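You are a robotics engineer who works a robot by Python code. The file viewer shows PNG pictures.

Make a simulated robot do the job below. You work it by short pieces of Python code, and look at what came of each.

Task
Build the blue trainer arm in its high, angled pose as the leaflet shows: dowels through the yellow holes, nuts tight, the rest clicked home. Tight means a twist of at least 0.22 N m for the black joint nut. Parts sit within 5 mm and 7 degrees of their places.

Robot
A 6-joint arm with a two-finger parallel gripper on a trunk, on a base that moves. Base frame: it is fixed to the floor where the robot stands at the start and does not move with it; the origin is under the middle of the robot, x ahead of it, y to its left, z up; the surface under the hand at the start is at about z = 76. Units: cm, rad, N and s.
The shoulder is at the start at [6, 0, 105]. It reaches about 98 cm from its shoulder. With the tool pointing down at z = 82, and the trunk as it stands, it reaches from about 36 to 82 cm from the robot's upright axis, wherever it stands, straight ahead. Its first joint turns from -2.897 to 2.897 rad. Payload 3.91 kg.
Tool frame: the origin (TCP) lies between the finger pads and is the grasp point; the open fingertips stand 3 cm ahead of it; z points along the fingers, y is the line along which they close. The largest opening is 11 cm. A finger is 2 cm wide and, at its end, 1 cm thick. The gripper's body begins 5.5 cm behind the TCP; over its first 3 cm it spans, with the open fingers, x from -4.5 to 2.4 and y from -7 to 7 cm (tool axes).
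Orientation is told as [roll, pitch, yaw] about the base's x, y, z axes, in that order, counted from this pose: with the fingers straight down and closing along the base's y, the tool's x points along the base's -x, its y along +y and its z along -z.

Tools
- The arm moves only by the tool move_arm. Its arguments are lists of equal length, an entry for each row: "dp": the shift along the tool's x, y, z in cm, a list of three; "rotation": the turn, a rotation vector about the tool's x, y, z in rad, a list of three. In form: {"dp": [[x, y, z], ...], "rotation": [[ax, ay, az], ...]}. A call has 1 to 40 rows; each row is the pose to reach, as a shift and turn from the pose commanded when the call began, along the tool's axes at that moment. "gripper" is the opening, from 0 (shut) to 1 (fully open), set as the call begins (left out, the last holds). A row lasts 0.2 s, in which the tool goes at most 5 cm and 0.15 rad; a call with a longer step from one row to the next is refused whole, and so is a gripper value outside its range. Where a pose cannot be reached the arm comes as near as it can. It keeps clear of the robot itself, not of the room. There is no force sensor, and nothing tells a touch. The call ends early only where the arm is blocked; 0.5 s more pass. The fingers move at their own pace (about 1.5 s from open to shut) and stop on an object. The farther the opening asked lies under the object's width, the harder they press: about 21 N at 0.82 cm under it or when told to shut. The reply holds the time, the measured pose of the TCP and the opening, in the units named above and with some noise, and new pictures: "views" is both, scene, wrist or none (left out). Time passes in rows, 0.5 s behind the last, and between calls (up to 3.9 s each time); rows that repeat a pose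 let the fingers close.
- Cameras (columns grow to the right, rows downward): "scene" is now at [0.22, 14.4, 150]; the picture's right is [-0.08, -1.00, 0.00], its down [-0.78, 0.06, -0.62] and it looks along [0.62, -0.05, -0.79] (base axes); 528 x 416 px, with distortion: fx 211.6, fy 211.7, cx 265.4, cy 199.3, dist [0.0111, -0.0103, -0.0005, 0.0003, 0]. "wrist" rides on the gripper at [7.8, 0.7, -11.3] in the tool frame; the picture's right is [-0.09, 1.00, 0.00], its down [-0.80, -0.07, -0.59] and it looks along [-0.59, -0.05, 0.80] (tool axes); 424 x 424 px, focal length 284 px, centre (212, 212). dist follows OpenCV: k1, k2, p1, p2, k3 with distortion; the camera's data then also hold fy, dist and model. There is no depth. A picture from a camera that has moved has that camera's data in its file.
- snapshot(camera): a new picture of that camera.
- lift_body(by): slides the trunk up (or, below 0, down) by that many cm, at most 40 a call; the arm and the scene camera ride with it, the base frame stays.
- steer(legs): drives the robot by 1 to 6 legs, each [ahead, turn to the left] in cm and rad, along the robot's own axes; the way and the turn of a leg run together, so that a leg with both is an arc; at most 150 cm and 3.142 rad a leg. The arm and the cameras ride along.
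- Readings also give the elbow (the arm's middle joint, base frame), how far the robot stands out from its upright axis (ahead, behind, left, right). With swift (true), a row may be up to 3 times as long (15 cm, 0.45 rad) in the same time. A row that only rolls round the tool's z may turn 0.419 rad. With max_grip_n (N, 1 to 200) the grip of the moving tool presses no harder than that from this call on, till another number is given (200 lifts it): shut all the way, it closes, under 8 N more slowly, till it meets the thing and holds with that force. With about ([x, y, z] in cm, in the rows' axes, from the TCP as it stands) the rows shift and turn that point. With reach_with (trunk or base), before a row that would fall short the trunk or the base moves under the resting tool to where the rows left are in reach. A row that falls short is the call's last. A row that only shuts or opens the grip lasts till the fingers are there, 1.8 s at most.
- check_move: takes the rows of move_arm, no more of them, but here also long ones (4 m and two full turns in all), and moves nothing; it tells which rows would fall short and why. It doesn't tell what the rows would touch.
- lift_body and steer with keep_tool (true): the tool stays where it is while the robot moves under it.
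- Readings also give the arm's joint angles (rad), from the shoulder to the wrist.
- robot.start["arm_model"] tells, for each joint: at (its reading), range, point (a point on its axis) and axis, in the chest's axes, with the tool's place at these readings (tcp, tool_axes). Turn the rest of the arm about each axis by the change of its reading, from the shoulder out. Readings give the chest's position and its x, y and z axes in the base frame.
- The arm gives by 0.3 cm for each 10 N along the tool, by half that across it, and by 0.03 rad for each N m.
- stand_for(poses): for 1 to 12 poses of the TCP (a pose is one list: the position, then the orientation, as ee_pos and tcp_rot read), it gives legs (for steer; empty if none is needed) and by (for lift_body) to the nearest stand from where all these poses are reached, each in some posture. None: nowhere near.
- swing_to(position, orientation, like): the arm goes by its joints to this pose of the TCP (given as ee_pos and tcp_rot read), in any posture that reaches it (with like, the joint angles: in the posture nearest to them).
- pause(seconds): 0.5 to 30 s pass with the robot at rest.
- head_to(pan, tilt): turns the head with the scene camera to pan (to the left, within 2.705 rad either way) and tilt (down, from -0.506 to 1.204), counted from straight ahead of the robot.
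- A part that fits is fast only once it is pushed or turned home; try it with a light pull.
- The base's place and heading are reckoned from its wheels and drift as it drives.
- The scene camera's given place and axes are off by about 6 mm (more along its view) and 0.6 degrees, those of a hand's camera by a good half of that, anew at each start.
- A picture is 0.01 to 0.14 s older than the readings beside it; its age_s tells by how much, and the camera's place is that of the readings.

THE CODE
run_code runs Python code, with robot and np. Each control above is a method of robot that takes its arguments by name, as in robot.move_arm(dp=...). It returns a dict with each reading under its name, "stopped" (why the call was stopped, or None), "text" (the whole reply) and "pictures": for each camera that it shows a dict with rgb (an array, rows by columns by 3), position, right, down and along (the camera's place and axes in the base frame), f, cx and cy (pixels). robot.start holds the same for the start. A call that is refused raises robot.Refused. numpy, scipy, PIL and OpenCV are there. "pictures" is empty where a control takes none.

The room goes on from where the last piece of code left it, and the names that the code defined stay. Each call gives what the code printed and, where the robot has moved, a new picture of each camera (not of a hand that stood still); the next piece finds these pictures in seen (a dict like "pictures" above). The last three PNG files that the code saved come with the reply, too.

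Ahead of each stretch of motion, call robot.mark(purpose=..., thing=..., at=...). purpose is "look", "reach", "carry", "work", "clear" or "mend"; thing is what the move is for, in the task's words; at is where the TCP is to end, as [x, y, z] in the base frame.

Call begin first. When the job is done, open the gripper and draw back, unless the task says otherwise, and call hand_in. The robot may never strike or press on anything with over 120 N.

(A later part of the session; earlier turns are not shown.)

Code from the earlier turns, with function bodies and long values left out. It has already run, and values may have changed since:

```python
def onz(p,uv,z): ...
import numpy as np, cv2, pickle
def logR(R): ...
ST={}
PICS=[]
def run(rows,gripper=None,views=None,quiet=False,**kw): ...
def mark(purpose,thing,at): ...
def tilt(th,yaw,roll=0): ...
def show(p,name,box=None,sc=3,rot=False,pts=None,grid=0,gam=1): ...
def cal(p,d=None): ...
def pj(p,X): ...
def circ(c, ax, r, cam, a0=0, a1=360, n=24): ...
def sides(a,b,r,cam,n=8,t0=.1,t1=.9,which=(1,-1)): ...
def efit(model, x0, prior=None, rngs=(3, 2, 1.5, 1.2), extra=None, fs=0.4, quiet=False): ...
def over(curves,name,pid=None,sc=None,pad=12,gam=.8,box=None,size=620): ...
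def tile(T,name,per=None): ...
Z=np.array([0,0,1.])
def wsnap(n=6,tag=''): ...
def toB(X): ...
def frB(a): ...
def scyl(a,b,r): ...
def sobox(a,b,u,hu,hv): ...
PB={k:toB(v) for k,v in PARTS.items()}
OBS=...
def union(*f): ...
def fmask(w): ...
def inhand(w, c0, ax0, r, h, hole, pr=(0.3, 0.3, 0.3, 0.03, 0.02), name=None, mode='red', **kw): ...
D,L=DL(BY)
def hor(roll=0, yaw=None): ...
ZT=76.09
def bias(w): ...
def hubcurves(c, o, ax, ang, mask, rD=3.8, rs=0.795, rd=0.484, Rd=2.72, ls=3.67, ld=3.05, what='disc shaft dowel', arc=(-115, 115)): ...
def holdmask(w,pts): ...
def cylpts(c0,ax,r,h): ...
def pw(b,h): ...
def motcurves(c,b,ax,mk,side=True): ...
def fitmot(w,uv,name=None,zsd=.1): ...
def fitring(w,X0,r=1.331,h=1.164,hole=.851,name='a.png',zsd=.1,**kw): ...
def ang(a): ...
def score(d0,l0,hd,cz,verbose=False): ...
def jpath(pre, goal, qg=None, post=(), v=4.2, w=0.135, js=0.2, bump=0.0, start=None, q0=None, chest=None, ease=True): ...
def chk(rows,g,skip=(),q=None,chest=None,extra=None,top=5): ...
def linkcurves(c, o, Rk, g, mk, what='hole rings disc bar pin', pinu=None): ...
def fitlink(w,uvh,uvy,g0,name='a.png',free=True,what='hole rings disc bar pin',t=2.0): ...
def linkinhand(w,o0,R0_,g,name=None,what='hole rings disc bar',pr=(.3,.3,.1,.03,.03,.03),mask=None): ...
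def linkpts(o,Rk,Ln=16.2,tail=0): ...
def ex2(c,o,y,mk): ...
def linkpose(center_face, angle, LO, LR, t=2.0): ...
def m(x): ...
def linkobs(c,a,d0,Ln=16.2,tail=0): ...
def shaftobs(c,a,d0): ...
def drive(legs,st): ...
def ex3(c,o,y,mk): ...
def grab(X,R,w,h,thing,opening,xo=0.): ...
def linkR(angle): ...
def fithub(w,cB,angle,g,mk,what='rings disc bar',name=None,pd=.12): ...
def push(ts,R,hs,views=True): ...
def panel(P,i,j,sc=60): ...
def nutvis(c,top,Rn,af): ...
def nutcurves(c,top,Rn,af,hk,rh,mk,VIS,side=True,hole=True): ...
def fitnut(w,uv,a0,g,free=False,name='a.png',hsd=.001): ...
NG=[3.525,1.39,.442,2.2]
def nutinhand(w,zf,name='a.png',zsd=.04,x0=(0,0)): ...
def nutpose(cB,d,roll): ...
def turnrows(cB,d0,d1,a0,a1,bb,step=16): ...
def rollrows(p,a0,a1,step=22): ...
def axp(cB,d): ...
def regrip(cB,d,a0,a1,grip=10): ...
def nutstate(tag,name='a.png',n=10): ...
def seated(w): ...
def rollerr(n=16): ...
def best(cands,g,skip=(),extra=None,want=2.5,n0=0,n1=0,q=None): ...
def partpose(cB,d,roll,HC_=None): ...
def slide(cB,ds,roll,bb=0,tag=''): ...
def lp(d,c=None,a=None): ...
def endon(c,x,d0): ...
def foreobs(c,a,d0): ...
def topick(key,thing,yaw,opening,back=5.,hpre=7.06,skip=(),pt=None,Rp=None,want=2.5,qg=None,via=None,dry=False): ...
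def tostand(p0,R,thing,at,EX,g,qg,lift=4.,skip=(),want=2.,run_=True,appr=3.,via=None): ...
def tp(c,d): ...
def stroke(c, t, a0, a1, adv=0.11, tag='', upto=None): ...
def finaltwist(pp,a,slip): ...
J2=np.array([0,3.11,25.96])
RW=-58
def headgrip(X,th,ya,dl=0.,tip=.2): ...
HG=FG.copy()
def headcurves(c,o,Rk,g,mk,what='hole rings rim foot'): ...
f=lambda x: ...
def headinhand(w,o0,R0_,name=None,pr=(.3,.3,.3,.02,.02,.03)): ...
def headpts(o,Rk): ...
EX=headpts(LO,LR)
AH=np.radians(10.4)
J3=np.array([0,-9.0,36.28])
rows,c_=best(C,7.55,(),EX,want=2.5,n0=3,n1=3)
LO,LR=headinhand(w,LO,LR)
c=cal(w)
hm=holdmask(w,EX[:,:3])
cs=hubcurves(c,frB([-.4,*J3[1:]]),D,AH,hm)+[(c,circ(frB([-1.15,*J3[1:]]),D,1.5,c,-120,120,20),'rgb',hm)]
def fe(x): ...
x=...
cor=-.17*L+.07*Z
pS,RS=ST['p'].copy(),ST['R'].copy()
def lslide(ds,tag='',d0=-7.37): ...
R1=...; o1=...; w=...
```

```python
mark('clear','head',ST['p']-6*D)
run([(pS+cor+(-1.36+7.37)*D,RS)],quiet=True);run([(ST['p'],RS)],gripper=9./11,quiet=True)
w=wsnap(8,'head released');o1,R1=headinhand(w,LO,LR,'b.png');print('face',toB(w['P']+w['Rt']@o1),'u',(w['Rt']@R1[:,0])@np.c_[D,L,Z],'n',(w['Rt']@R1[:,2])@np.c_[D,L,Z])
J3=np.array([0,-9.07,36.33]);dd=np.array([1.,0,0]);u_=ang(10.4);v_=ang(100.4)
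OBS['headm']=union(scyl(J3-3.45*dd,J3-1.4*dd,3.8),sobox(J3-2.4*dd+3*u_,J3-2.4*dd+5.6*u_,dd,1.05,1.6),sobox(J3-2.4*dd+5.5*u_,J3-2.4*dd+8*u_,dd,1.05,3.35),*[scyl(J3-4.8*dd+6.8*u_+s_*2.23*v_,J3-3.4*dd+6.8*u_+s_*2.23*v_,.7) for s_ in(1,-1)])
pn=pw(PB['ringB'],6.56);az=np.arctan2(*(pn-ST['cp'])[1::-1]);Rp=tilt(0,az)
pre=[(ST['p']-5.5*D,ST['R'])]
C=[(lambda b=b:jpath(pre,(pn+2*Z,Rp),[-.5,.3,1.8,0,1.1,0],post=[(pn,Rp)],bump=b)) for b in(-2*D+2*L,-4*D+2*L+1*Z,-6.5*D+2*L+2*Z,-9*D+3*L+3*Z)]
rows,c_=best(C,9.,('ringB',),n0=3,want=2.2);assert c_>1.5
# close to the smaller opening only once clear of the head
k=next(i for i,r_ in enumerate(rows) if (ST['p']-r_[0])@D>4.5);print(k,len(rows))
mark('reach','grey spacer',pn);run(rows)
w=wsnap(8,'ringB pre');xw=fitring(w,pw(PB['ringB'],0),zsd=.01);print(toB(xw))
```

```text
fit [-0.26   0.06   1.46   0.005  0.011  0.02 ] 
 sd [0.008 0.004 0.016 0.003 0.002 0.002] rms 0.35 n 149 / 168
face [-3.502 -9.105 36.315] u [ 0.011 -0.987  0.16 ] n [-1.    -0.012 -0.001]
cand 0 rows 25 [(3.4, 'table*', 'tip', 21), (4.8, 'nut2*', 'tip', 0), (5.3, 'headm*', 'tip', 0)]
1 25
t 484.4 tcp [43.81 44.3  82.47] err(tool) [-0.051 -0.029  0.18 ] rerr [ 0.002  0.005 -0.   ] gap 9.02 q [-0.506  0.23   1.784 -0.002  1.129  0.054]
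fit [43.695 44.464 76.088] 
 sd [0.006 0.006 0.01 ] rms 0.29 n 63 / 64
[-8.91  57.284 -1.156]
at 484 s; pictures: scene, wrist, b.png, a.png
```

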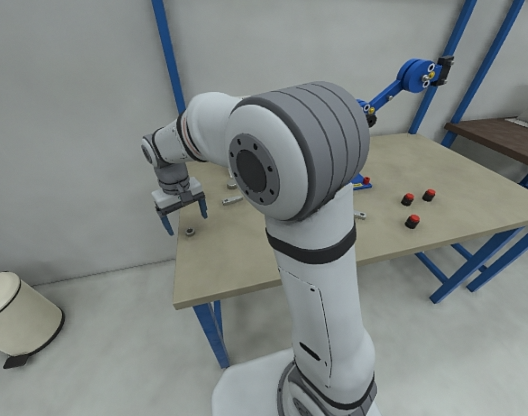

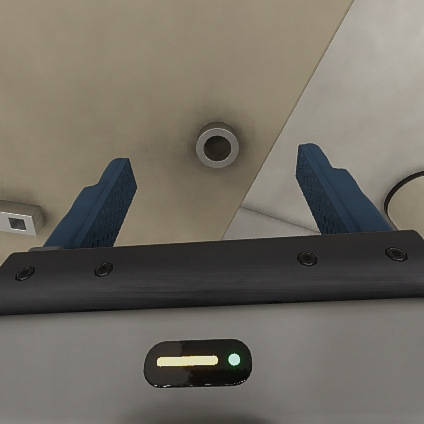

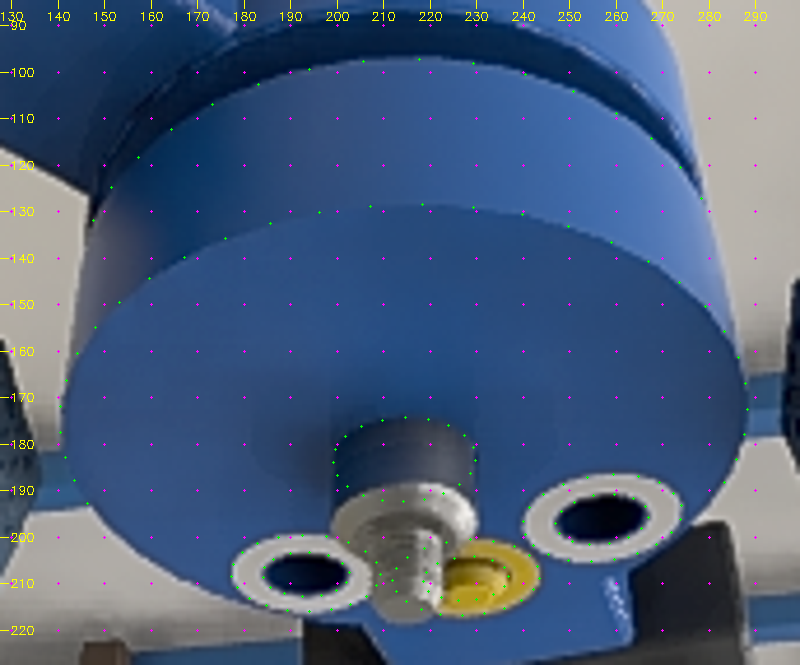

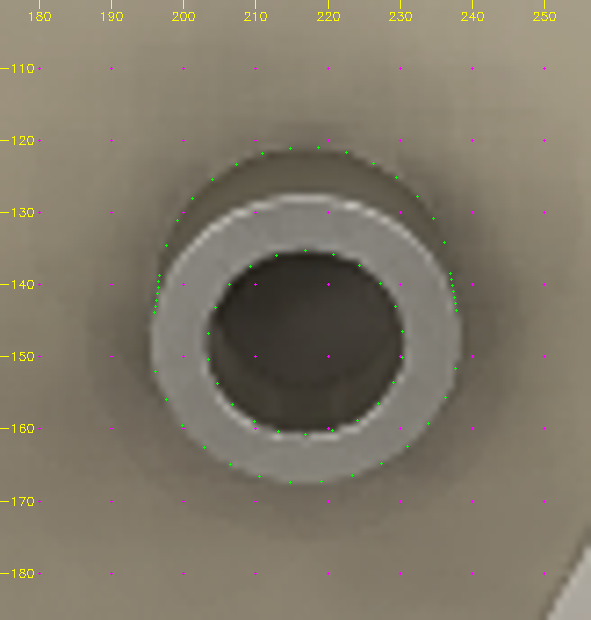

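```python
w2,c0=grab(xw,ST['R'].copy(),w,3.15,'grey spacer',4.4);print(c0)
HC,HA=inhand(w2,c0,-Z,1.331,1.164,.851,pr=(.3,.3,.02,.01,.01),mode='rgb',near=False)
assert 2.45<ST['gap']<2.7
HC[2]=c0[2];OBS.pop('ringB')
J3=np.array([0,-9.01,36.28]);p0,R=partpose(J3,-7.7,RW)
w=tostand(p0,R,'grey spacer',partpose(J3,-3.45,RW)[0],np.c_[cylpts(HC,-Z,1.33,1.16),np.zeros(48)],2.6,[1.1,.2,1.5,1.7,1.1,2.4],want=2.3)
inhand(w,HC,-Z,1.331,1.164,.851,pr=(.3,.3,.02,.01,.01),mode='rgb',near=False)
hm=holdmask(w,cylpts(HC,-Z,1.331,1.164))
x=fithub(w,[-3.45,*J3[1:]],9.3,HG,hm,what='rings disc',name='b.png',pd=.06);print(9.3+np.degrees(x[5]))
show(w,'a.png',(130,0,330,200),5,gam=.7)
```

```text
t 486.2 tcp [43.57 44.37 79.19] err(tool) [ 0.111 -0.022  0.126] rerr [-0.004  0.001 -0.003] gap 2.63 q [-0.506  0.258  1.843  0.005  1.037  0.052]
gap 2.63 bias [-0.036 -0.038 -0.069]
[-0.092 -0.033  3.157]
fit [-0.084  0.005  3.137 -0.     0.006] 
 sd [0.015 0.007 0.023 0.007 0.008] rms 0.15 n 64 / 64
cand 0 rows 37 [(2.8, 'shaft3*', 'part', 34), (4.2, 'headm*', 'part', 34), (5.1, 'table*', 'part', 0)]
t 494.0 tcp [ 56.48 -20.62 113.55] err(tool) [-0.065 -0.014  0.049] rerr [ 0.002  0.    -0.003] gap 2.59 q [1.159 0.152 1.6   1.653 1.159 2.382]
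bias B [ 0.03  -0.064 -0.002] [ 0.003 -0.    -0.003]
fit [-0.108  0.009  3.149  0.001 -0.003] 
 sd [0.013 0.008 0.019 0.007 0.008] rms 0.34 n 64 / 64
fit [-3.441 -9.118 36.263 -0.005 -0.    -0.003] 
 sd [0.03  0.009 0.008 0.008 0.011 0.003] rms 0.27 n 119 / 122
9.146074344915775
at 494 s; pictures: scene, wrist, b.png, a.png
```

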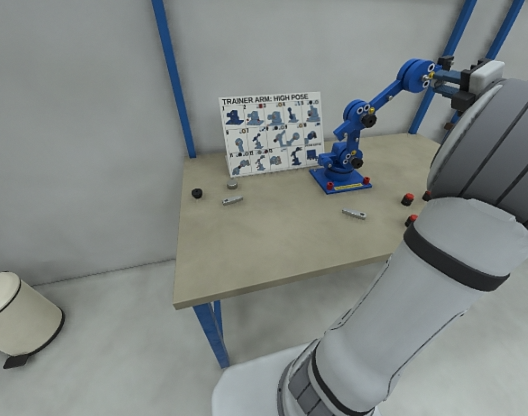

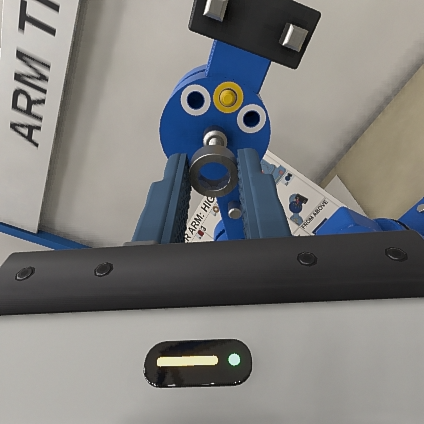

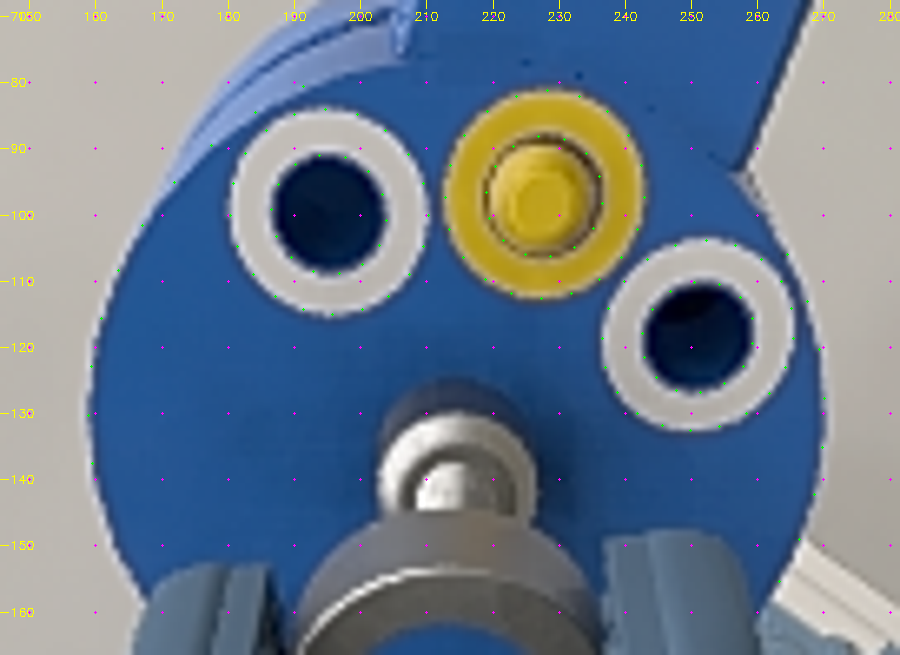

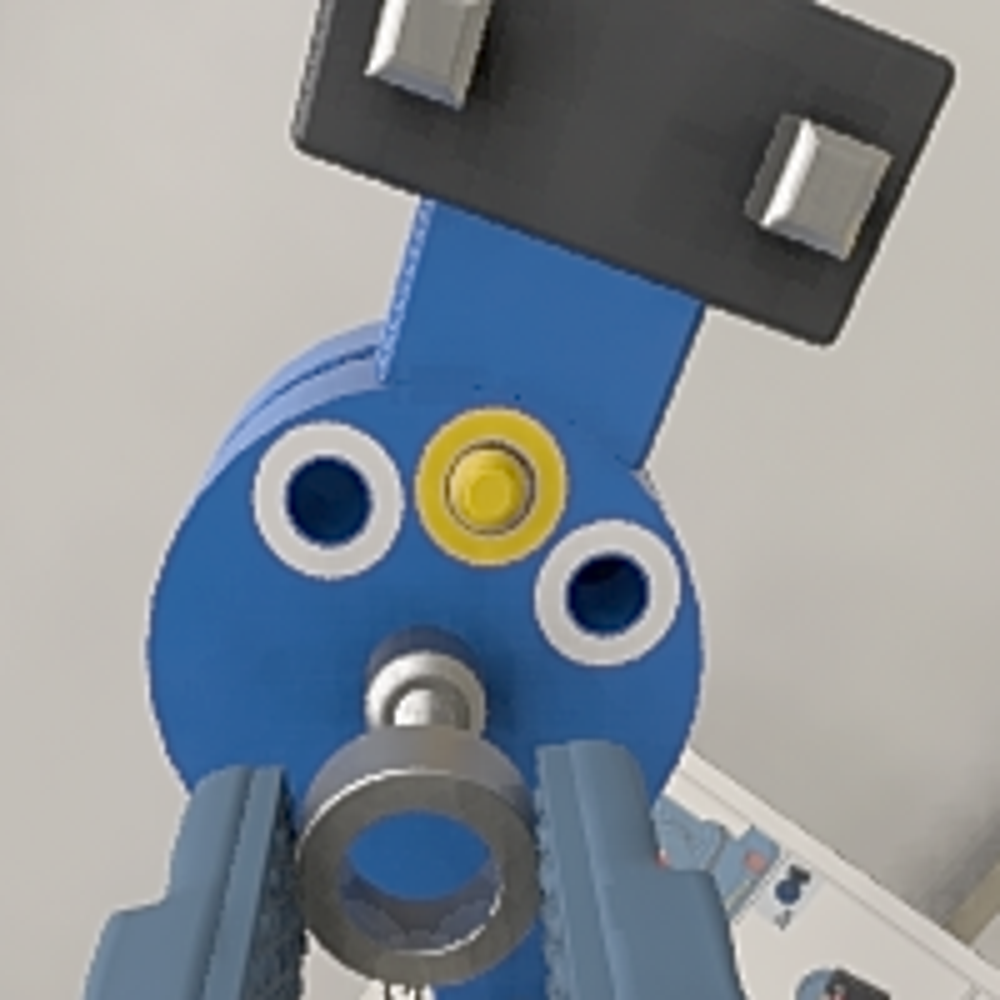

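```python
wPeg=w;J3=np.array([0,-9.10,36.27]);HC[0]=-.1;bb=-.6*bias(w);bb-=D*(bb@D)
w=slide(J3,[-7.2,-6.4,-5.6,-4.9,-4.4,-4.0,-3.6,-3.25,-3.0],RW,bb,'sp3 press')
inhand(w,HC,-Z,1.331,1.164,.851,pr=(.3,.3,.1,.01,.01),mode='rgb',near=False)
assert toB(w['P']+w['Rt']@HC)[0]>-3.6
mark('clear','grey spacer',ST['p']-5*D)
p,R=partpose(J3,-3.38,RW);run([(p+bb,R)],quiet=True);run([(p+bb,R)],gripper=4.2/11,quiet=True)
w=wsnap(8,'sp3 released');wr3=w
x=fithub(w,[-3.45,*J3[1:]],9.3,HG,fmask(w),what='rings disc',pd=.1);print(9.3+np.degrees(x[5]))
show(w,'b.png',(130,0,330,230),4,gam=.7,grid=10)
OBS['sp3']=scyl([-4.65,*J3[1:]],[-3.45,*J3[1:]],1.35)
pn=pw(PB['nutC'],0);az=np.arctan2(*(pn-ST['cp'])[1::-1])
w=topick('nutC','black joint nut',az,5.6,back=5.,hpre=7.1)
uv=pj(cal(w),[pw(PB['nutC'],2.2)])[0];print(uv,az)
show(w,'a.png',(uv[0]-60,uv[1]-60,uv[0]+60,uv[1]+60),6,gam=.55,grid=10)
```

```text
give [ 0.041  0.033 -0.412] rot [ 0.002 -0.001 -0.003] face [-3.412 -9.108 36.268] gap 2.59
fit [-0.07   0.008  3.046 -0.006 -0.003] 
 sd [0.02  0.007 0.034 0.009 0.008] rms 0.27 n 63 / 64
fit [-3.485 -9.091 36.285 -0.001  0.004 -0.003] 
 sd [0.028 0.008 0.008 0.009 0.011 0.003] rms 0.32 n 100 / 122
9.147646595148847
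cand 1 rows 36 [(2.5, 'nut2*', 'tip', 4), (4.0, 'table*', 'tip', 32), (4.6, 'sp2*', 'tip', 5)]
t 504.8 tcp [61.24 46.14 83.05] err(tool) [-0.011  0.049  0.14 ] rerr [ 0.002 -0.    -0.002] gap 5.6 q [-0.34   0.604  1.196 -0.003  1.342  0.03 ]
[213.037 152.761] 0.5413079071910534
at 505 s; pictures: scene, wrist, b.png, a.png
```

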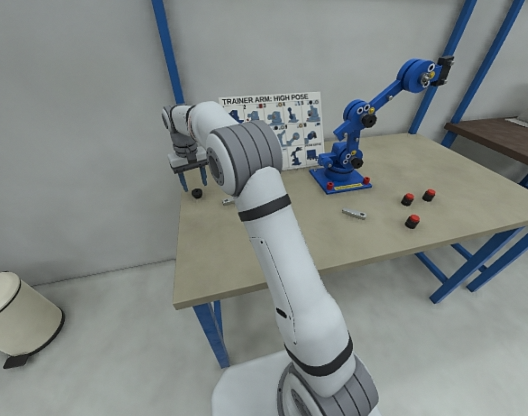

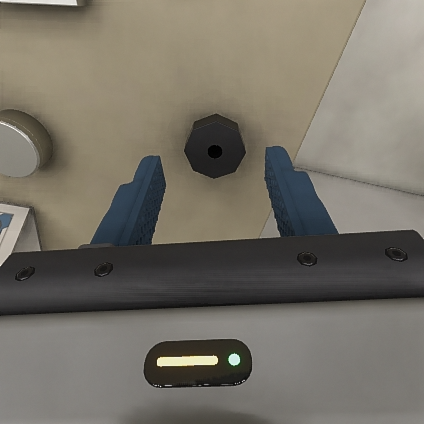

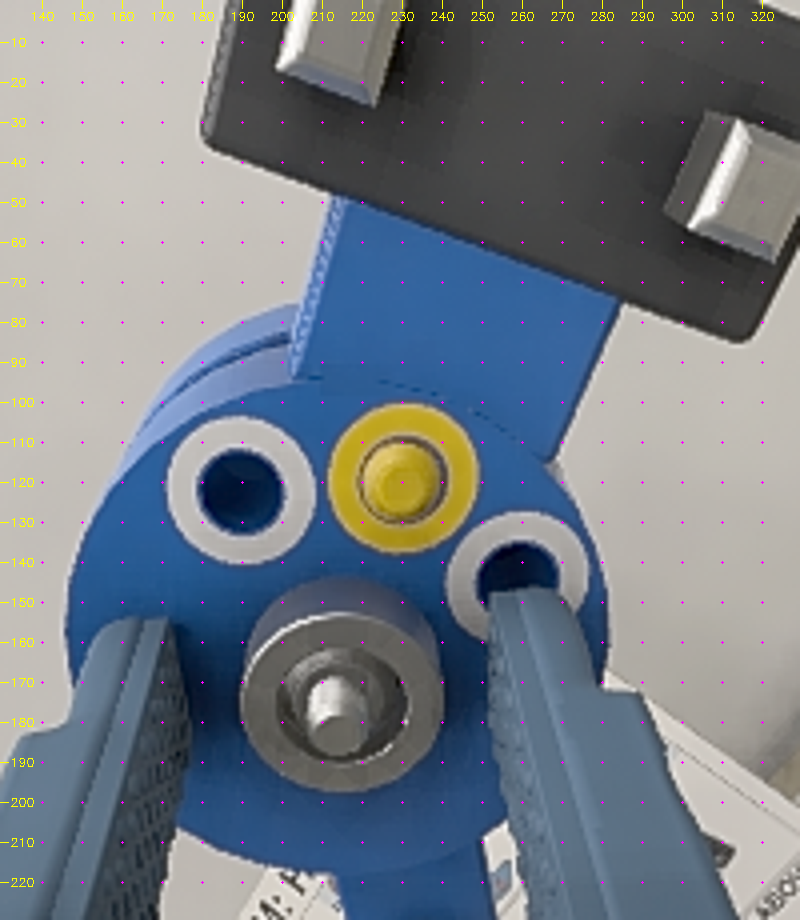

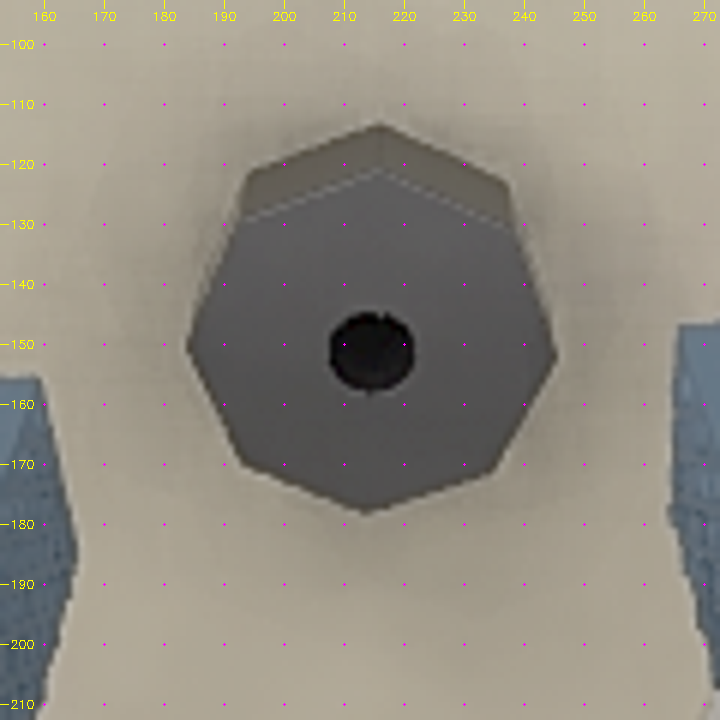

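```python
wn=w;xn=fitnut(wn,(214.6,151.2),az+.275,NG,False,name=None);print(toB(xn[:3]),xn[3]-az);assert np.sqrt((efit.r[:70]**2).mean())<.5
w2,c0=grab(xn,tilt(0,xn[3]),wn,3.15,'black joint nut',5.0);print(c0)
hn,_=nutinhand(w2,c0[2],None);assert 3.35<ST['gap']<3.55
OBS.pop('nutC')
HN=np.array([hn[0]-2.2*_[0]+.1,hn[1]-2.2*_[1],c0[2]]);print(HN)
JW=np.array([0,-9.10,36.33]);A0=239
p0,R=nutpose(JW,-6.7,A0);NP=np.c_[cylpts(HN,-Z,1.9,2.2),np.zeros(48)]
w=tostand(p0,R,'black joint nut',nutpose(JW,-4.65,A0)[0],NP,3.45,[1.1,.2,1.5,1.7,1.1,-2.8],lift=4)
nutinhand(w,HN[2],None)
hm=holdmask(w,cylpts(HN,-Z,1.95,2.2));c=cal(w)
x=fithub(w,[-3.47,*JW[1:]],9.15,HG,hm,what='rings disc',pd=.05,name='a.png')
print(chk(rollrows(tp(JW,-7.8),A0,A0-315,12),4.8))
```

```text
fit [61.143 46.135 78.29   0.816  3.525  1.39   0.442] 
 sd [0.005 0.006 0.001 0.013 0.    0.    0.   ] rms 0.39 n 72 / 72
[ 8.477 55.062  1.046] 0.27455749341866353
t 507.2 tcp [61.21 46.25 79.09] err(tool) [-0.094  0.063  0.216] rerr [-0.005 -0.003 -0.003] gap 3.43 q [-0.337  0.625  1.267  0.005  1.248 -0.25 ]
gap 3.43 bias [ 0.006  0.064 -0.151]
[ 0.095 -0.02   3.065]
fit [ 0.009 -0.022  0.851 -0.014  0.026  0.001] 
 sd [0.01  0.005 0.019 0.007 0.005 0.009] rms 0.29 n 92 / 93
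[ 0.109 -0.022  3.065]
cand 0 rows 22 [(2.1, 'shaft3*', 'tip', 19), (2.1, 'sp3*', 'part', 19), (2.5, 'nut2*', 'tip', 13)]
t 512.0 tcp [ 57.66 -20.35 113.64] err(tool) [ 0.001 -0.034  0.167] rerr [-0.002 -0.001 -0.002] gap 3.43 q [ 1.138  0.162  1.585  1.655  1.138 -2.796]
bias B [ 0.066 -0.031 -0.01 ] [-0.    -0.002 -0.001]
fit [ 0.021 -0.007  0.874  0.004  0.    -0.007] 
 sd [0.011 0.005 0.02  0.005 0.005 0.01 ] rms 0.39 n 93 / 93
fit [-3.425 -9.066 36.357 -0.004  0.014 -0.004] 
 sd [0.041 0.009 0.01  0.008 0.015 0.002] rms 0.22 n 106 / 122
n 28 err 0.0 q [1.1  0.18 1.56 1.66 1.1  2.71] step [0.04 0.02 0.03 0.   0.04 0.21] marg 0.21 5 minJ6 1.1 
    [(1.0, 'sp3*', 'tip', 0), (1.3, 'headm*', 'tip', 0), (1.3, 'shaft3*', 'tip', 1), (3.7, 'wash3*', 'tip', 0), (4.1, 'link2*', 'tip', 27)]
(np.True_, 1.0)
at 512 s; pictures: scene, wrist, a.png
```

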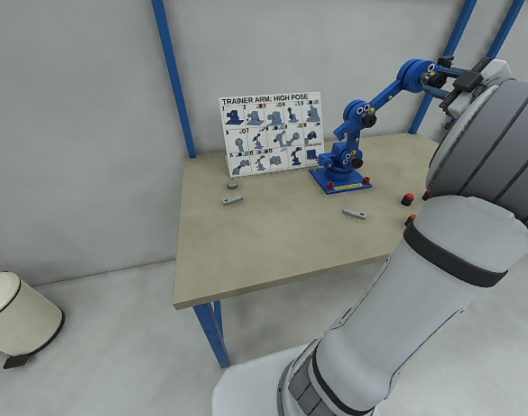

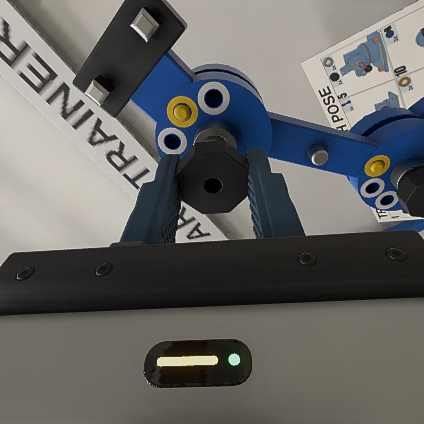

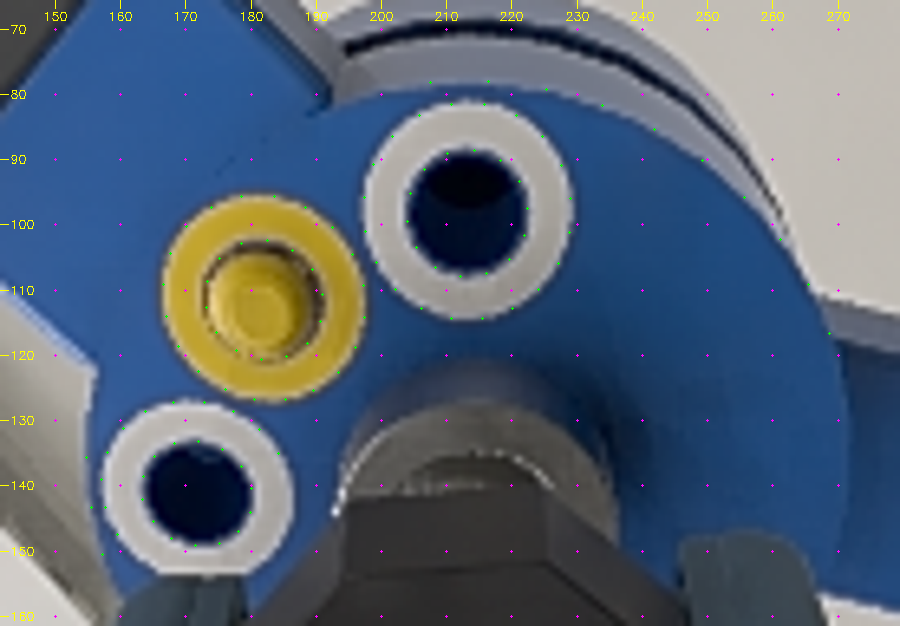

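```python
bb=0*Z;R=hor(A0);HN=np.array([.09,-.01,3.07]);JW=np.array([0,-9.11,36.33])
run([(nutpose(JW,d,A0)[0]+bb,R) for d in(-6.35,-6.,-5.7,-5.4,-5.2,-5.05,-4.97)],quiet=True)
w=nutstate('n3 touch',None);assert -5.3<w['face'][0]<-5.0
mark('work','black joint nut',tp(JW,-7.8));A1=A0-315
run(turnrows(JW,-4.97,-4.87,A0,A1,bb,step=8.4),max_grip_n=10,quiet=True);w=nutstate('n3 s1',None)
t0=toB(w['P'])[0];p=ST['p'].copy();tc=toB(p)[0]
run([(p+(d-tc)*D,hor(A1)) for d in(t0-.05,t0-.22)],quiet=True);w=nutstate('n3 pull');print(t0)
```

```text
n3 touch give [ 0.009  0.053 -0.126] twist -0.0001 face [-5.119 -9.14  36.242] gap 3.43 inhand [ 0.032 -0.008  0.846 -0.005] J7 -2.793
n3 s1 give [ 0.046  0.081 -0.125] twist -0.0015 face [-5.039 -9.227 36.269] gap 3.45 inhand [0.023 0.002 0.825 0.   ] J7 2.7
n3 pull give [0.039 0.112 0.176] twist -0.0013 face [-5.086 -9.231 36.24 ] gap 3.45 inhand [ 0.025  0.002  0.822 -0.   ] J7 2.698
-8.064683271752253
at 522 s; pictures: scene, wrist, a.png
```

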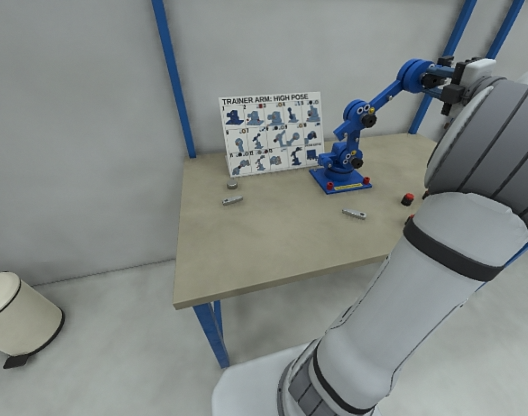

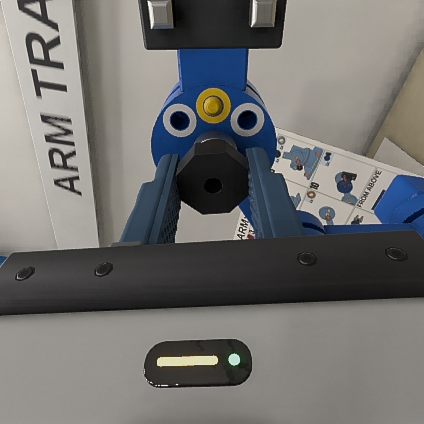

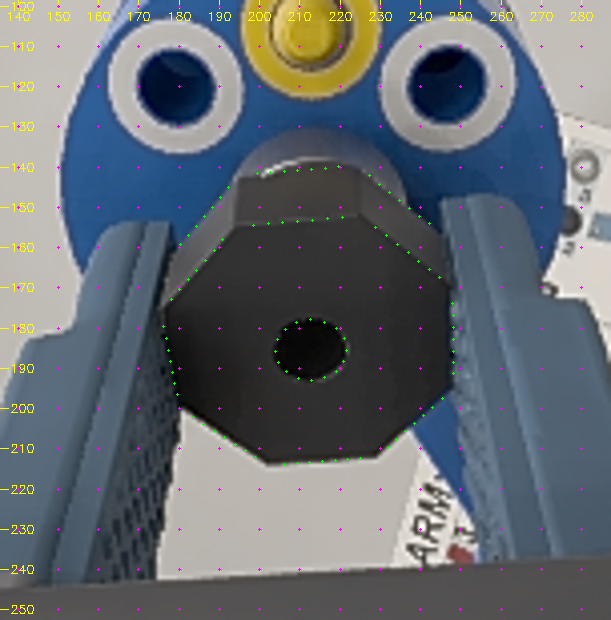

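```python
JW=np.array([0,-9.13,36.28]);t=-8.1
for k in(2,3,4):
    w=stroke(JW,t,A0,A1,tag='n3 s%d'%k);t+=.11
    assert not seated(w)
a=A0-165
w=stroke(JW,t,A0,A1,adv=.08,tag='n3 s5',upto=a);pp=ST['p'].copy()
while not seated(w) and w['tw']>-.007 and a>A1+1:
    a2=max(a-20,A1);run(rollrows(pp,a,a2,10),quiet=True);a=a2;w=nutstate('n3 s5 %d'%a)
```

```text
n3 s2 give [0.054 0.072 0.029] twist 0.007 face [-5.071 -9.184 36.219] gap 3.52 inhand [-0.14   0.003  0.723 -0.002] J7 2.71
n3 s3 give [-0.012  0.069  0.056] twist 0.0039 face [-4.935 -9.145 36.214] gap 3.49 inhand [-0.11   0.003  0.722  0.004] J7 2.707
n3 s4 give [-0.035  0.088  0.053] twist 0.0024 face [-4.778 -9.119 36.189] gap 3.47 inhand [-0.119  0.001  0.772  0.01 ] J7 2.707
n3 s5 give [-0.061 -0.094  0.035] twist -0.0029 face [-4.685 -9.139 36.161] gap 3.48 inhand [-0.1   -0.012  0.794  0.008] J7 0.084
n3 s5 54 give [-0.093 -0.06   0.015] twist -0.0036 face [-4.713 -9.141 36.182] gap 3.48 inhand [-0.105 -0.01   0.786 -0.011] J7 0.431
n3 s5 34 give [-0.057 -0.003 -0.014] twist -0.0139 face [-4.727 -9.19  36.194] gap 3.54 inhand [-0.182 -0.003  0.801 -0.059] J7 0.768
at 562 s; pictures: scene, wrist, a.png
```

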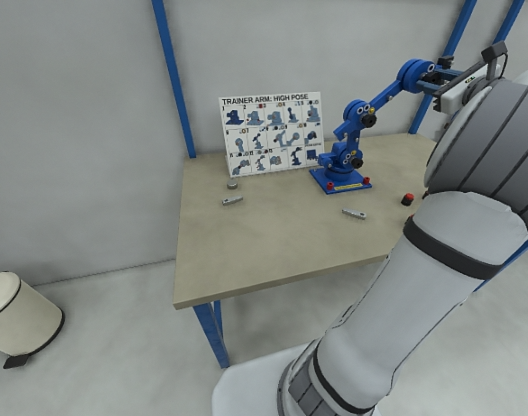

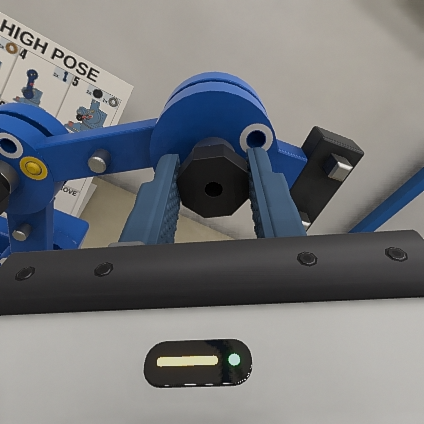

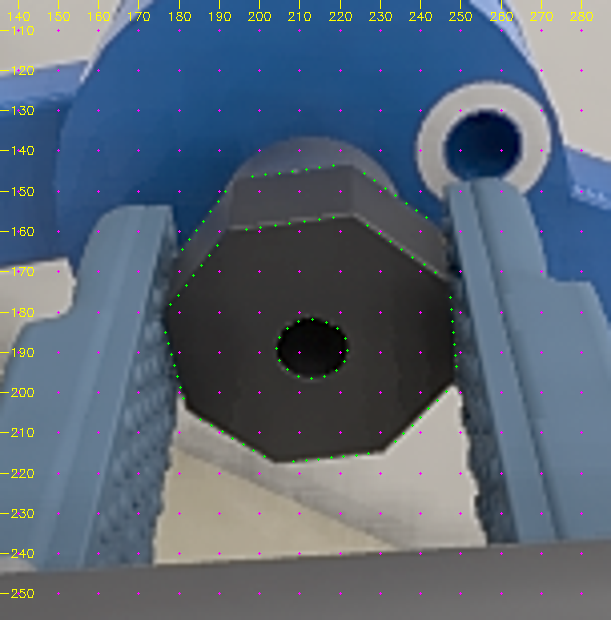

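```python
run([(pp,hor(a+1.6))],gripper=0,max_grip_n=200,quiet=True);a+=1.6;w=nutstate('n3 full')
for k in range(3):
    if w['tw']<-.015:break
    a-=1.2;run([(pp,hor(a))],quiet=True);w=nutstate('n3 twist')
print(a)
```

```text
n3 full give [-0.082 -0.04   0.022] twist 0.0011 face [-4.699 -9.149 36.159] gap 3.53 inhand [-0.154 -0.015  0.793 -0.041] J7 0.757
n3 twist give [-0.057 -0.05   0.047] twist -0.0158 face [-4.676 -9.122 36.179] gap 3.53 inhand [-0.152 -0.015  0.792 -0.04 ] J7 0.761
34.4
at 563 s; pictures: scene, wrist, a.png
```

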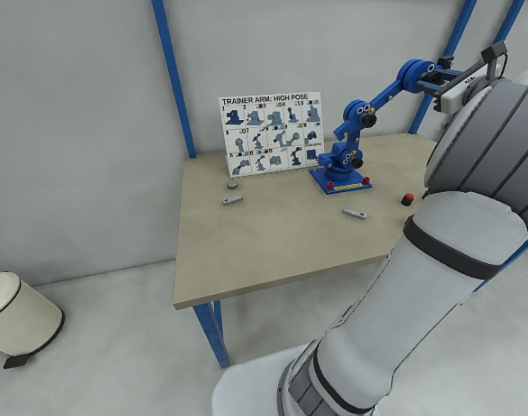

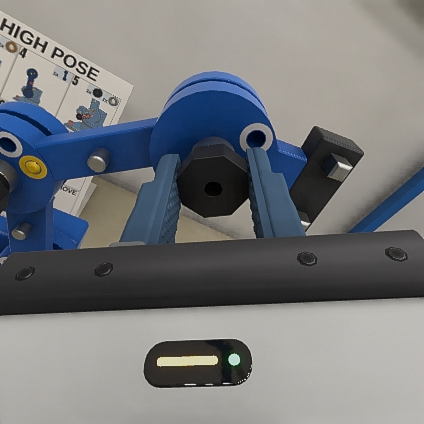

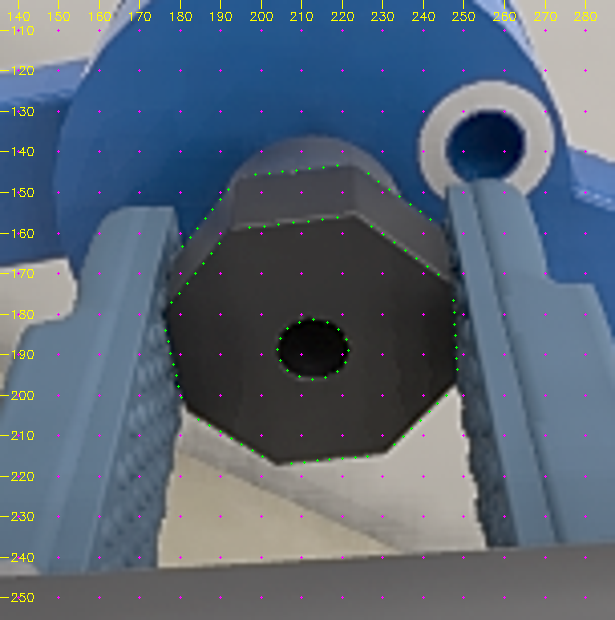

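```python
mark('clear','black joint nut',pp-5*D)
run([(pp,hor(a+1))],quiet=True);run([(pp,hor(a+1))],gripper=5.6/11,quiet=True)
OBS['nut3']=scyl([-6.95,*JW[1:]],[-4.65,*JW[1:]],1.92)
PB['weight']=[11.5,42.4,.7];pn=pw(PB['weight'],0);az=np.arctan2(*(pn-ST['cp'])[1::-1])
w=topick('weight','grey counterweight',az,5.8,back=5.,hpre=7.)
uv=pj(cal(w),[pw(PB['weight'],1.8)])[0];print(uv,az)
show(w,'a.png',(uv[0]-60,uv[1]-60,uv[0]+60,uv[1]+60),7,gam=.7,grid=10)
```

```text
cand 1 rows 25 [(2.8, 'nut2*', 'tip', 3), (3.1, 'nut3*', 'tip', 0), (3.8, 'link2*', 'tip', 4)]
t 570.0 tcp [66.87 34.57 83.15] err(tool) [-0.025  0.116 -0.06 ] rerr [-0.002  0.002  0.002] gap 5.76 q [-0.131  0.6    1.203  0.003  1.34   0.012]
[212.387 150.027] 0.352266932550015
at 570 s; pictures: scene, wrist, a.png
```

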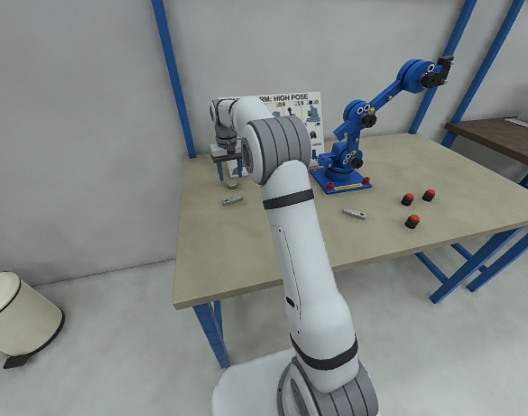

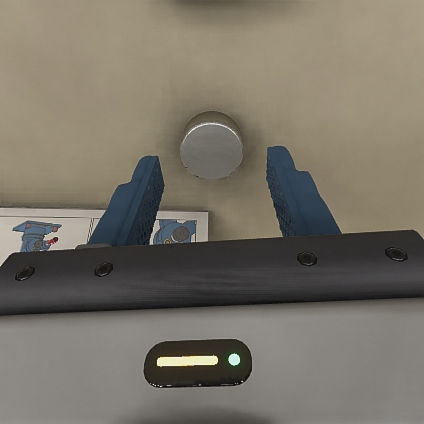

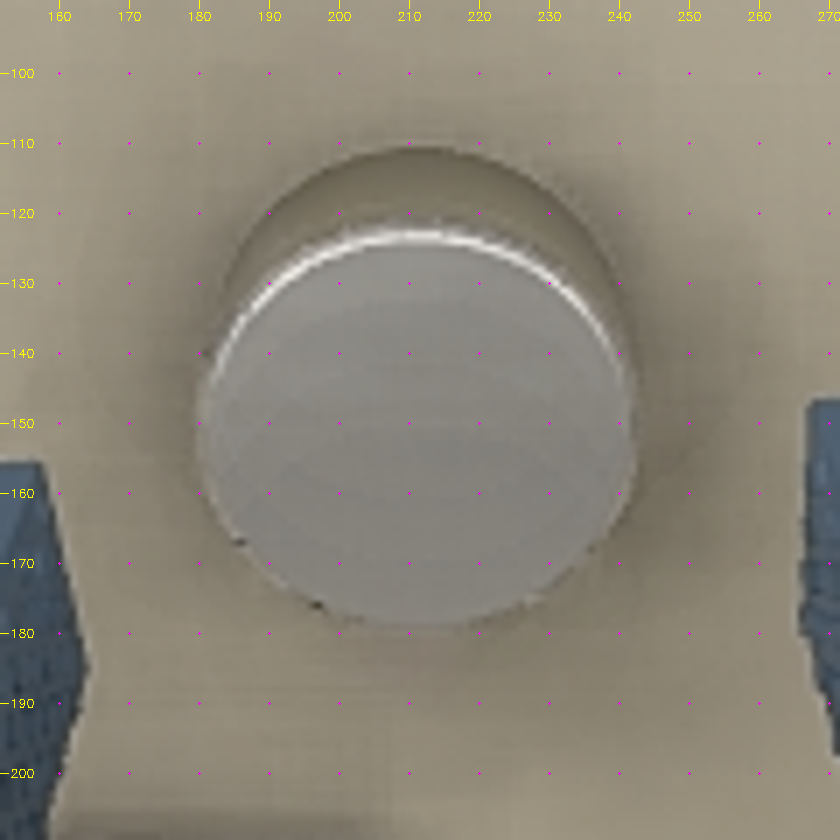

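```python
ww=w;c=cal(w);mk=fmask(w);X=onz(c,(211,152),ZT+1.9)
def wc(c,b,ax,r,h,mk):
    return [(c,circ(b+.02*ax,ax,r,c,-65,65,16),'rgb',mk),(c,circ(b+(h-.05)*ax,ax,r-.02,c,85,275,24),'blue',mk),(c,circ(b+(h-.04)*ax,ax,r-.04,c,-70,70,14),'blue',mk)]
f=lambda x:wc(c,np.r_[x[:2],ZT],Z,x[2],x[3],mk)
xw=efit(f,[X[0],X[1],2.,1.9],[1,1,.3,.4]);over(f(xw),'a.png');print(toB(np.r_[xw[:2],ZT]))
# pins in stored pictures
def pincurves(c,o,mk,r=.59,ln=1.25,ch=.13,what='side base tip'):
    out=[]
    if 'side' in what:out+=[(c,k,'rgb',mk) for k in sides(o,o-ln*D,r,c,5,.25,.8)]
    if 'base' in what:out.append((c,circ(o,D,r,c,-60,60,8),'red',mk))
    if 'tip' in what:out.append((c,circ(o-(ln-ch)*D,D,r,c,100,260,12),'blue',mk))
    return out
PIN={'tail':np.r_[-.7,(J2-7.3*ang(40.3))[1:]],'fmid':np.r_[-.55,(J2+8*ang(40.3))[1:]],'umid':np.r_[2.15,(np.array([0,.04,10.3])+8*ang(101))[1:]],'base':np.array([4.98,7.42,7.81])}
T=[]
for k,v in PIN.items():
    cands=[]
    for p in PICS[79:]:
        if p['cam']=='wrist' and 'P' in p:
            uv=pj(cal(p),[frB(v)])[0];dist=np.linalg.norm(p['position']-frB(v))
            if 25<uv[0]<400 and 25<uv[1]<215 and p['along']@D>.5 and dist<25 and (uv[1]<125 or uv[0]<130 or uv[0]>300):cands.append((p['id'],p['tag'],uv.round(),round(dist,1)))
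    print(k,v,cands[:14])
```

```text
fit [67.01  34.403  1.989  1.861] 
 sd [0.016 0.008 0.01  0.042] rms 0.34 n 50 / 54
[11.609 42.325 -1.154]
tail [-0.7    8.677 21.238] [(121, 'black joint nut standoff', array([325., 124.]), np.float64(20.3)), (122, 'n2 touch', array([336., 130.]), np.float64(18.9)), (126, 'n2 s3', array([300., 209.]), np.float64(20.7)), (127, 'n2 s4', array([301., 209.]), np.float64(20.7)), (128, 'n2 s5', array([102.,  70.]), np.float64(17.0)), (129, 'n2 s5 48', array([ 91., 149.]), np.float64(18.8)), (130, 'n2 s5 11', array([125., 209.]), np.float64(20.6))]
fmid [-0.55  -2.991 31.134] [(121, 'black joint nut standoff', array([ 99., 161.]), np.float64(21.8)), (122, 'n2 touch', array([ 92., 169.]), np.float64(20.4)), (123, 'n2 s1', array([86., 67.]), np.float64(17.8)), (124, 'n2 pull', array([86., 67.]), np.float64(17.9)), (125, 'n2 s2', array([86., 70.]), np.float64(17.7)), (126, 'n2 s3', array([84., 69.]), np.float64(17.5)), (127, 'n2 s4', array([85., 69.]), np.float64(17.5)), (129, 'n2 s5 48', array([345., 160.]), np.float64(19.6)), (130, 'n2 s5 11', array([345.,  73.]), np.float64(17.5)), (146, '', array([77., 35.]), np.float64(16.1)), (147, 'head press', array([68., 54.]), np.float64(14.9)), (148, 'head released', array([69., 52.]), np.float64(14.8)), (156, 'black joint nut standoff', array([314., 150.]), np.float64(23.9)), (157, 'n3 touch', array([319., 158.]), np.float64(22.6))]
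umid [ 2.15   1.566 18.153] [(80, 'nut standoff', array([314., 184.]), np.float64(22.4)), (81, 'nut touch', array([320., 194.]), np.float64(21.0)), (85, 'n1 open', array([313., 205.]), np.float64(21.1)), (86, 'n1 grip2', array([315., 205.]), np.float64(21.2)), (88, 'grip3', array([313., 206.]), np.float64(21.1)), (90, 'grip4', array([315., 206.]), np.float64(21.0)), (92, 'grip5', array([316., 207.]), np.float64(20.9)), (94, 'grip6', array([315., 207.]), np.float64(20.9)), (96, 'stroke6 -45', array([78., 85.]), np.float64(17.6)), (97, 'flat', array([ 73., 112.]), np.float64(18.2)), (98, 'twist', array([ 74., 115.]), np.float64(18.3)), (99, 'nut1 released', array([ 74., 114.]), np.float64(18.3)), (123, 'n2 s1', array([329.,  78.]), np.float64(20.7)), (124, 'n2 pull', array([329.,  78.]), np.float64(20.7))]
base [4.98 7.42 7.81] [(82, 'n1 120', array([110., 157.]), np.float64(22.6)), (83, 'n1 257', array([300., 182.]), np.float64(23.2)), (84, 'n1 pull', array([301., 182.]), np.float64(23.2)), (87, 'n1 stroke2', array([309., 171.]), np.float64(22.9)), (89, 'stroke3', array([310., 172.]), np.float64(22.8)), (91, 'stroke4', array([311., 173.]), np.float64(22.7)), (93, 'stroke5', array([311., 174.]), np.float64(22.6)), (95, 'stroke6 45', array([98., 93.]), np.float64(20.5))]
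at 570 s; pictures: a.png
```

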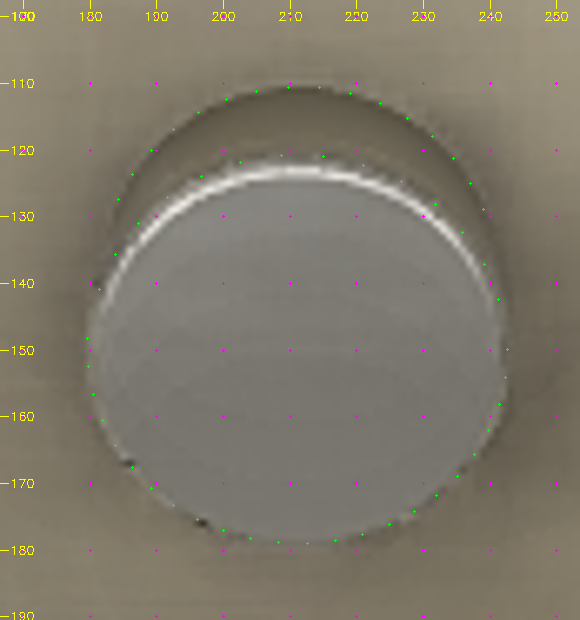

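```python
VW={'tail':[121,122,128,129],'fmid':[122,124,129,130,147],'umid':[124,127,122,131],'base':[82,89,95]}
T=[]
for k,v in PIN.items():
    cs=[cal(PICS[i]) for i in VW[k]]
    f=lambda x:sum([pincurves(c,frB(x[:3]),None,x[3],x[4]) for c in cs],[])
    T+=[show(c,None,(*(pj(c,[frB(v)])[0]-25),*(pj(c,[frB(v)])[0]+25)),5,pts=np.vstack([pj(c,q[1]) for q in pincurves(c,frB(v),None)])) for c in cs]
tile(T,'a.png',6)
```

```text
at 570 s; pictures: a.png
```

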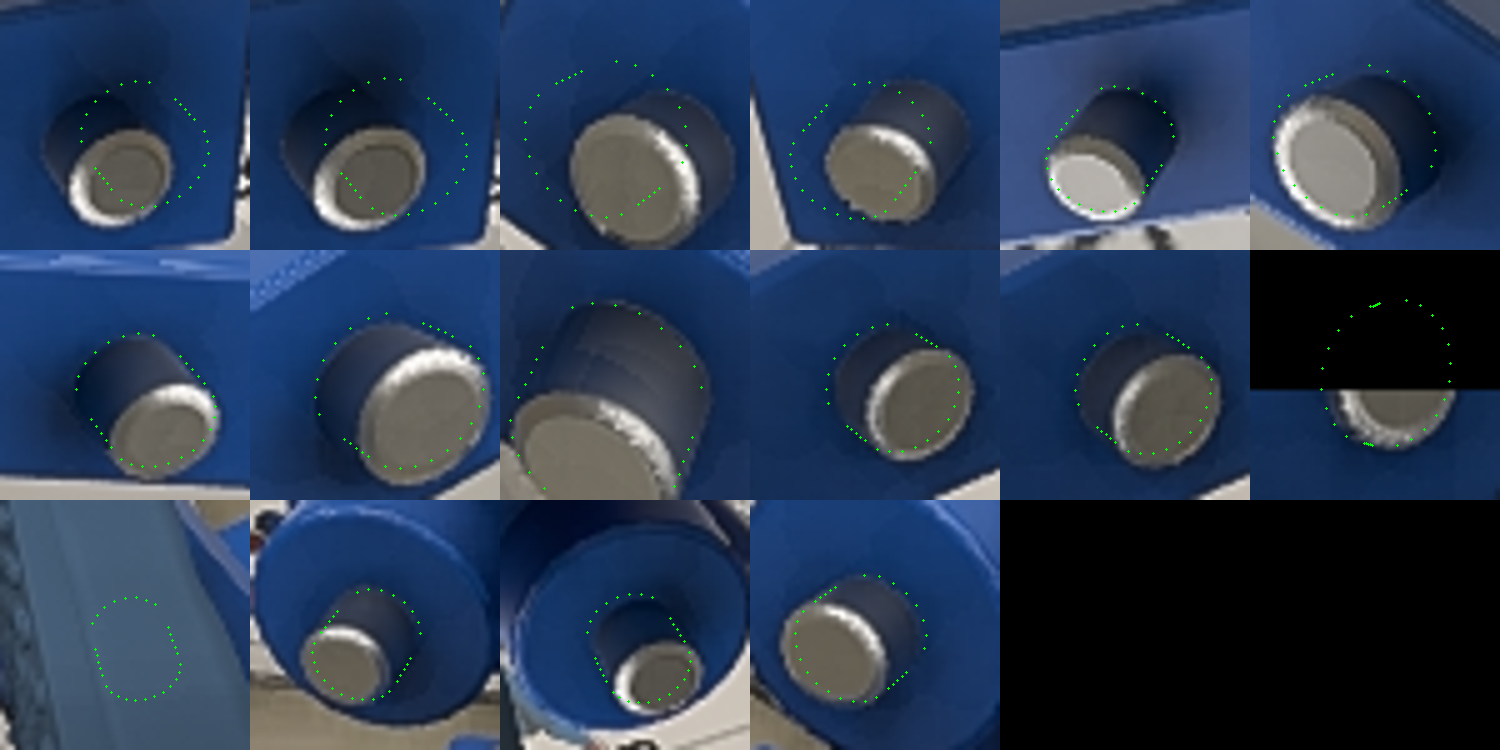

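```python
VW['umid']=[124,127,98];PIN['tail']=np.r_[-.7,(J2-6.8*ang(40.3))[1:]]
def cal2(p,b=.1):
    c=cal(p);c['position']=c['position']+b*p['Rt'][:,0];return c
T=[];PINF={}
for k,v in PIN.items():
    f=lambda x:sum([pincurves(cal2(PICS[i],x[5]),frB(x[:3]),None,x[3],x[4]) for i in VW[k]],[])
    x=efit(f,np.r_[v,.58,1.35,.1],[.2,.3,.3,.05,.2,.03],rngs=(3,2.5,2,1.5,1.2));PINF[k]=x
    for i in VW[k]:
        c=cal2(PICS[i],x[5]);u=pj(c,[frB(x[:3])])[0];T.append(show(c,None,(*(u-25),*(u+25)),5,pts=np.vstack([pj(c,q[1]) for q in pincurves(c,frB(x[:3]),None,x[3],x[4])])))
tile(T,'a.png',5)
```

```text
fit [-0.521  8.392 21.566  0.593  1.485  0.063] 
 sd [0.06  0.018 0.017 0.005 0.029 0.027] rms 0.39 n 108 / 120
fit [-0.356 -2.997 31.144  0.58   1.567  0.102] 
 sd [0.019 0.005 0.005 0.004 0.025 0.005] rms 0.54 n 119 / 150
fit [ 3.11   2.551 17.945  0.597  1.664 -0.66 ] 
 sd [0.117 0.136 0.021 0.007 0.037 0.098] rms 0.51 n 82 / 90
fit [5.334 7.623 7.8   0.544 1.845 0.119] 
 sd [0.09  0.036 0.014 0.008 0.042 0.034] rms 0.63 n 87 / 90
at 570 s; pictures: a.png
```

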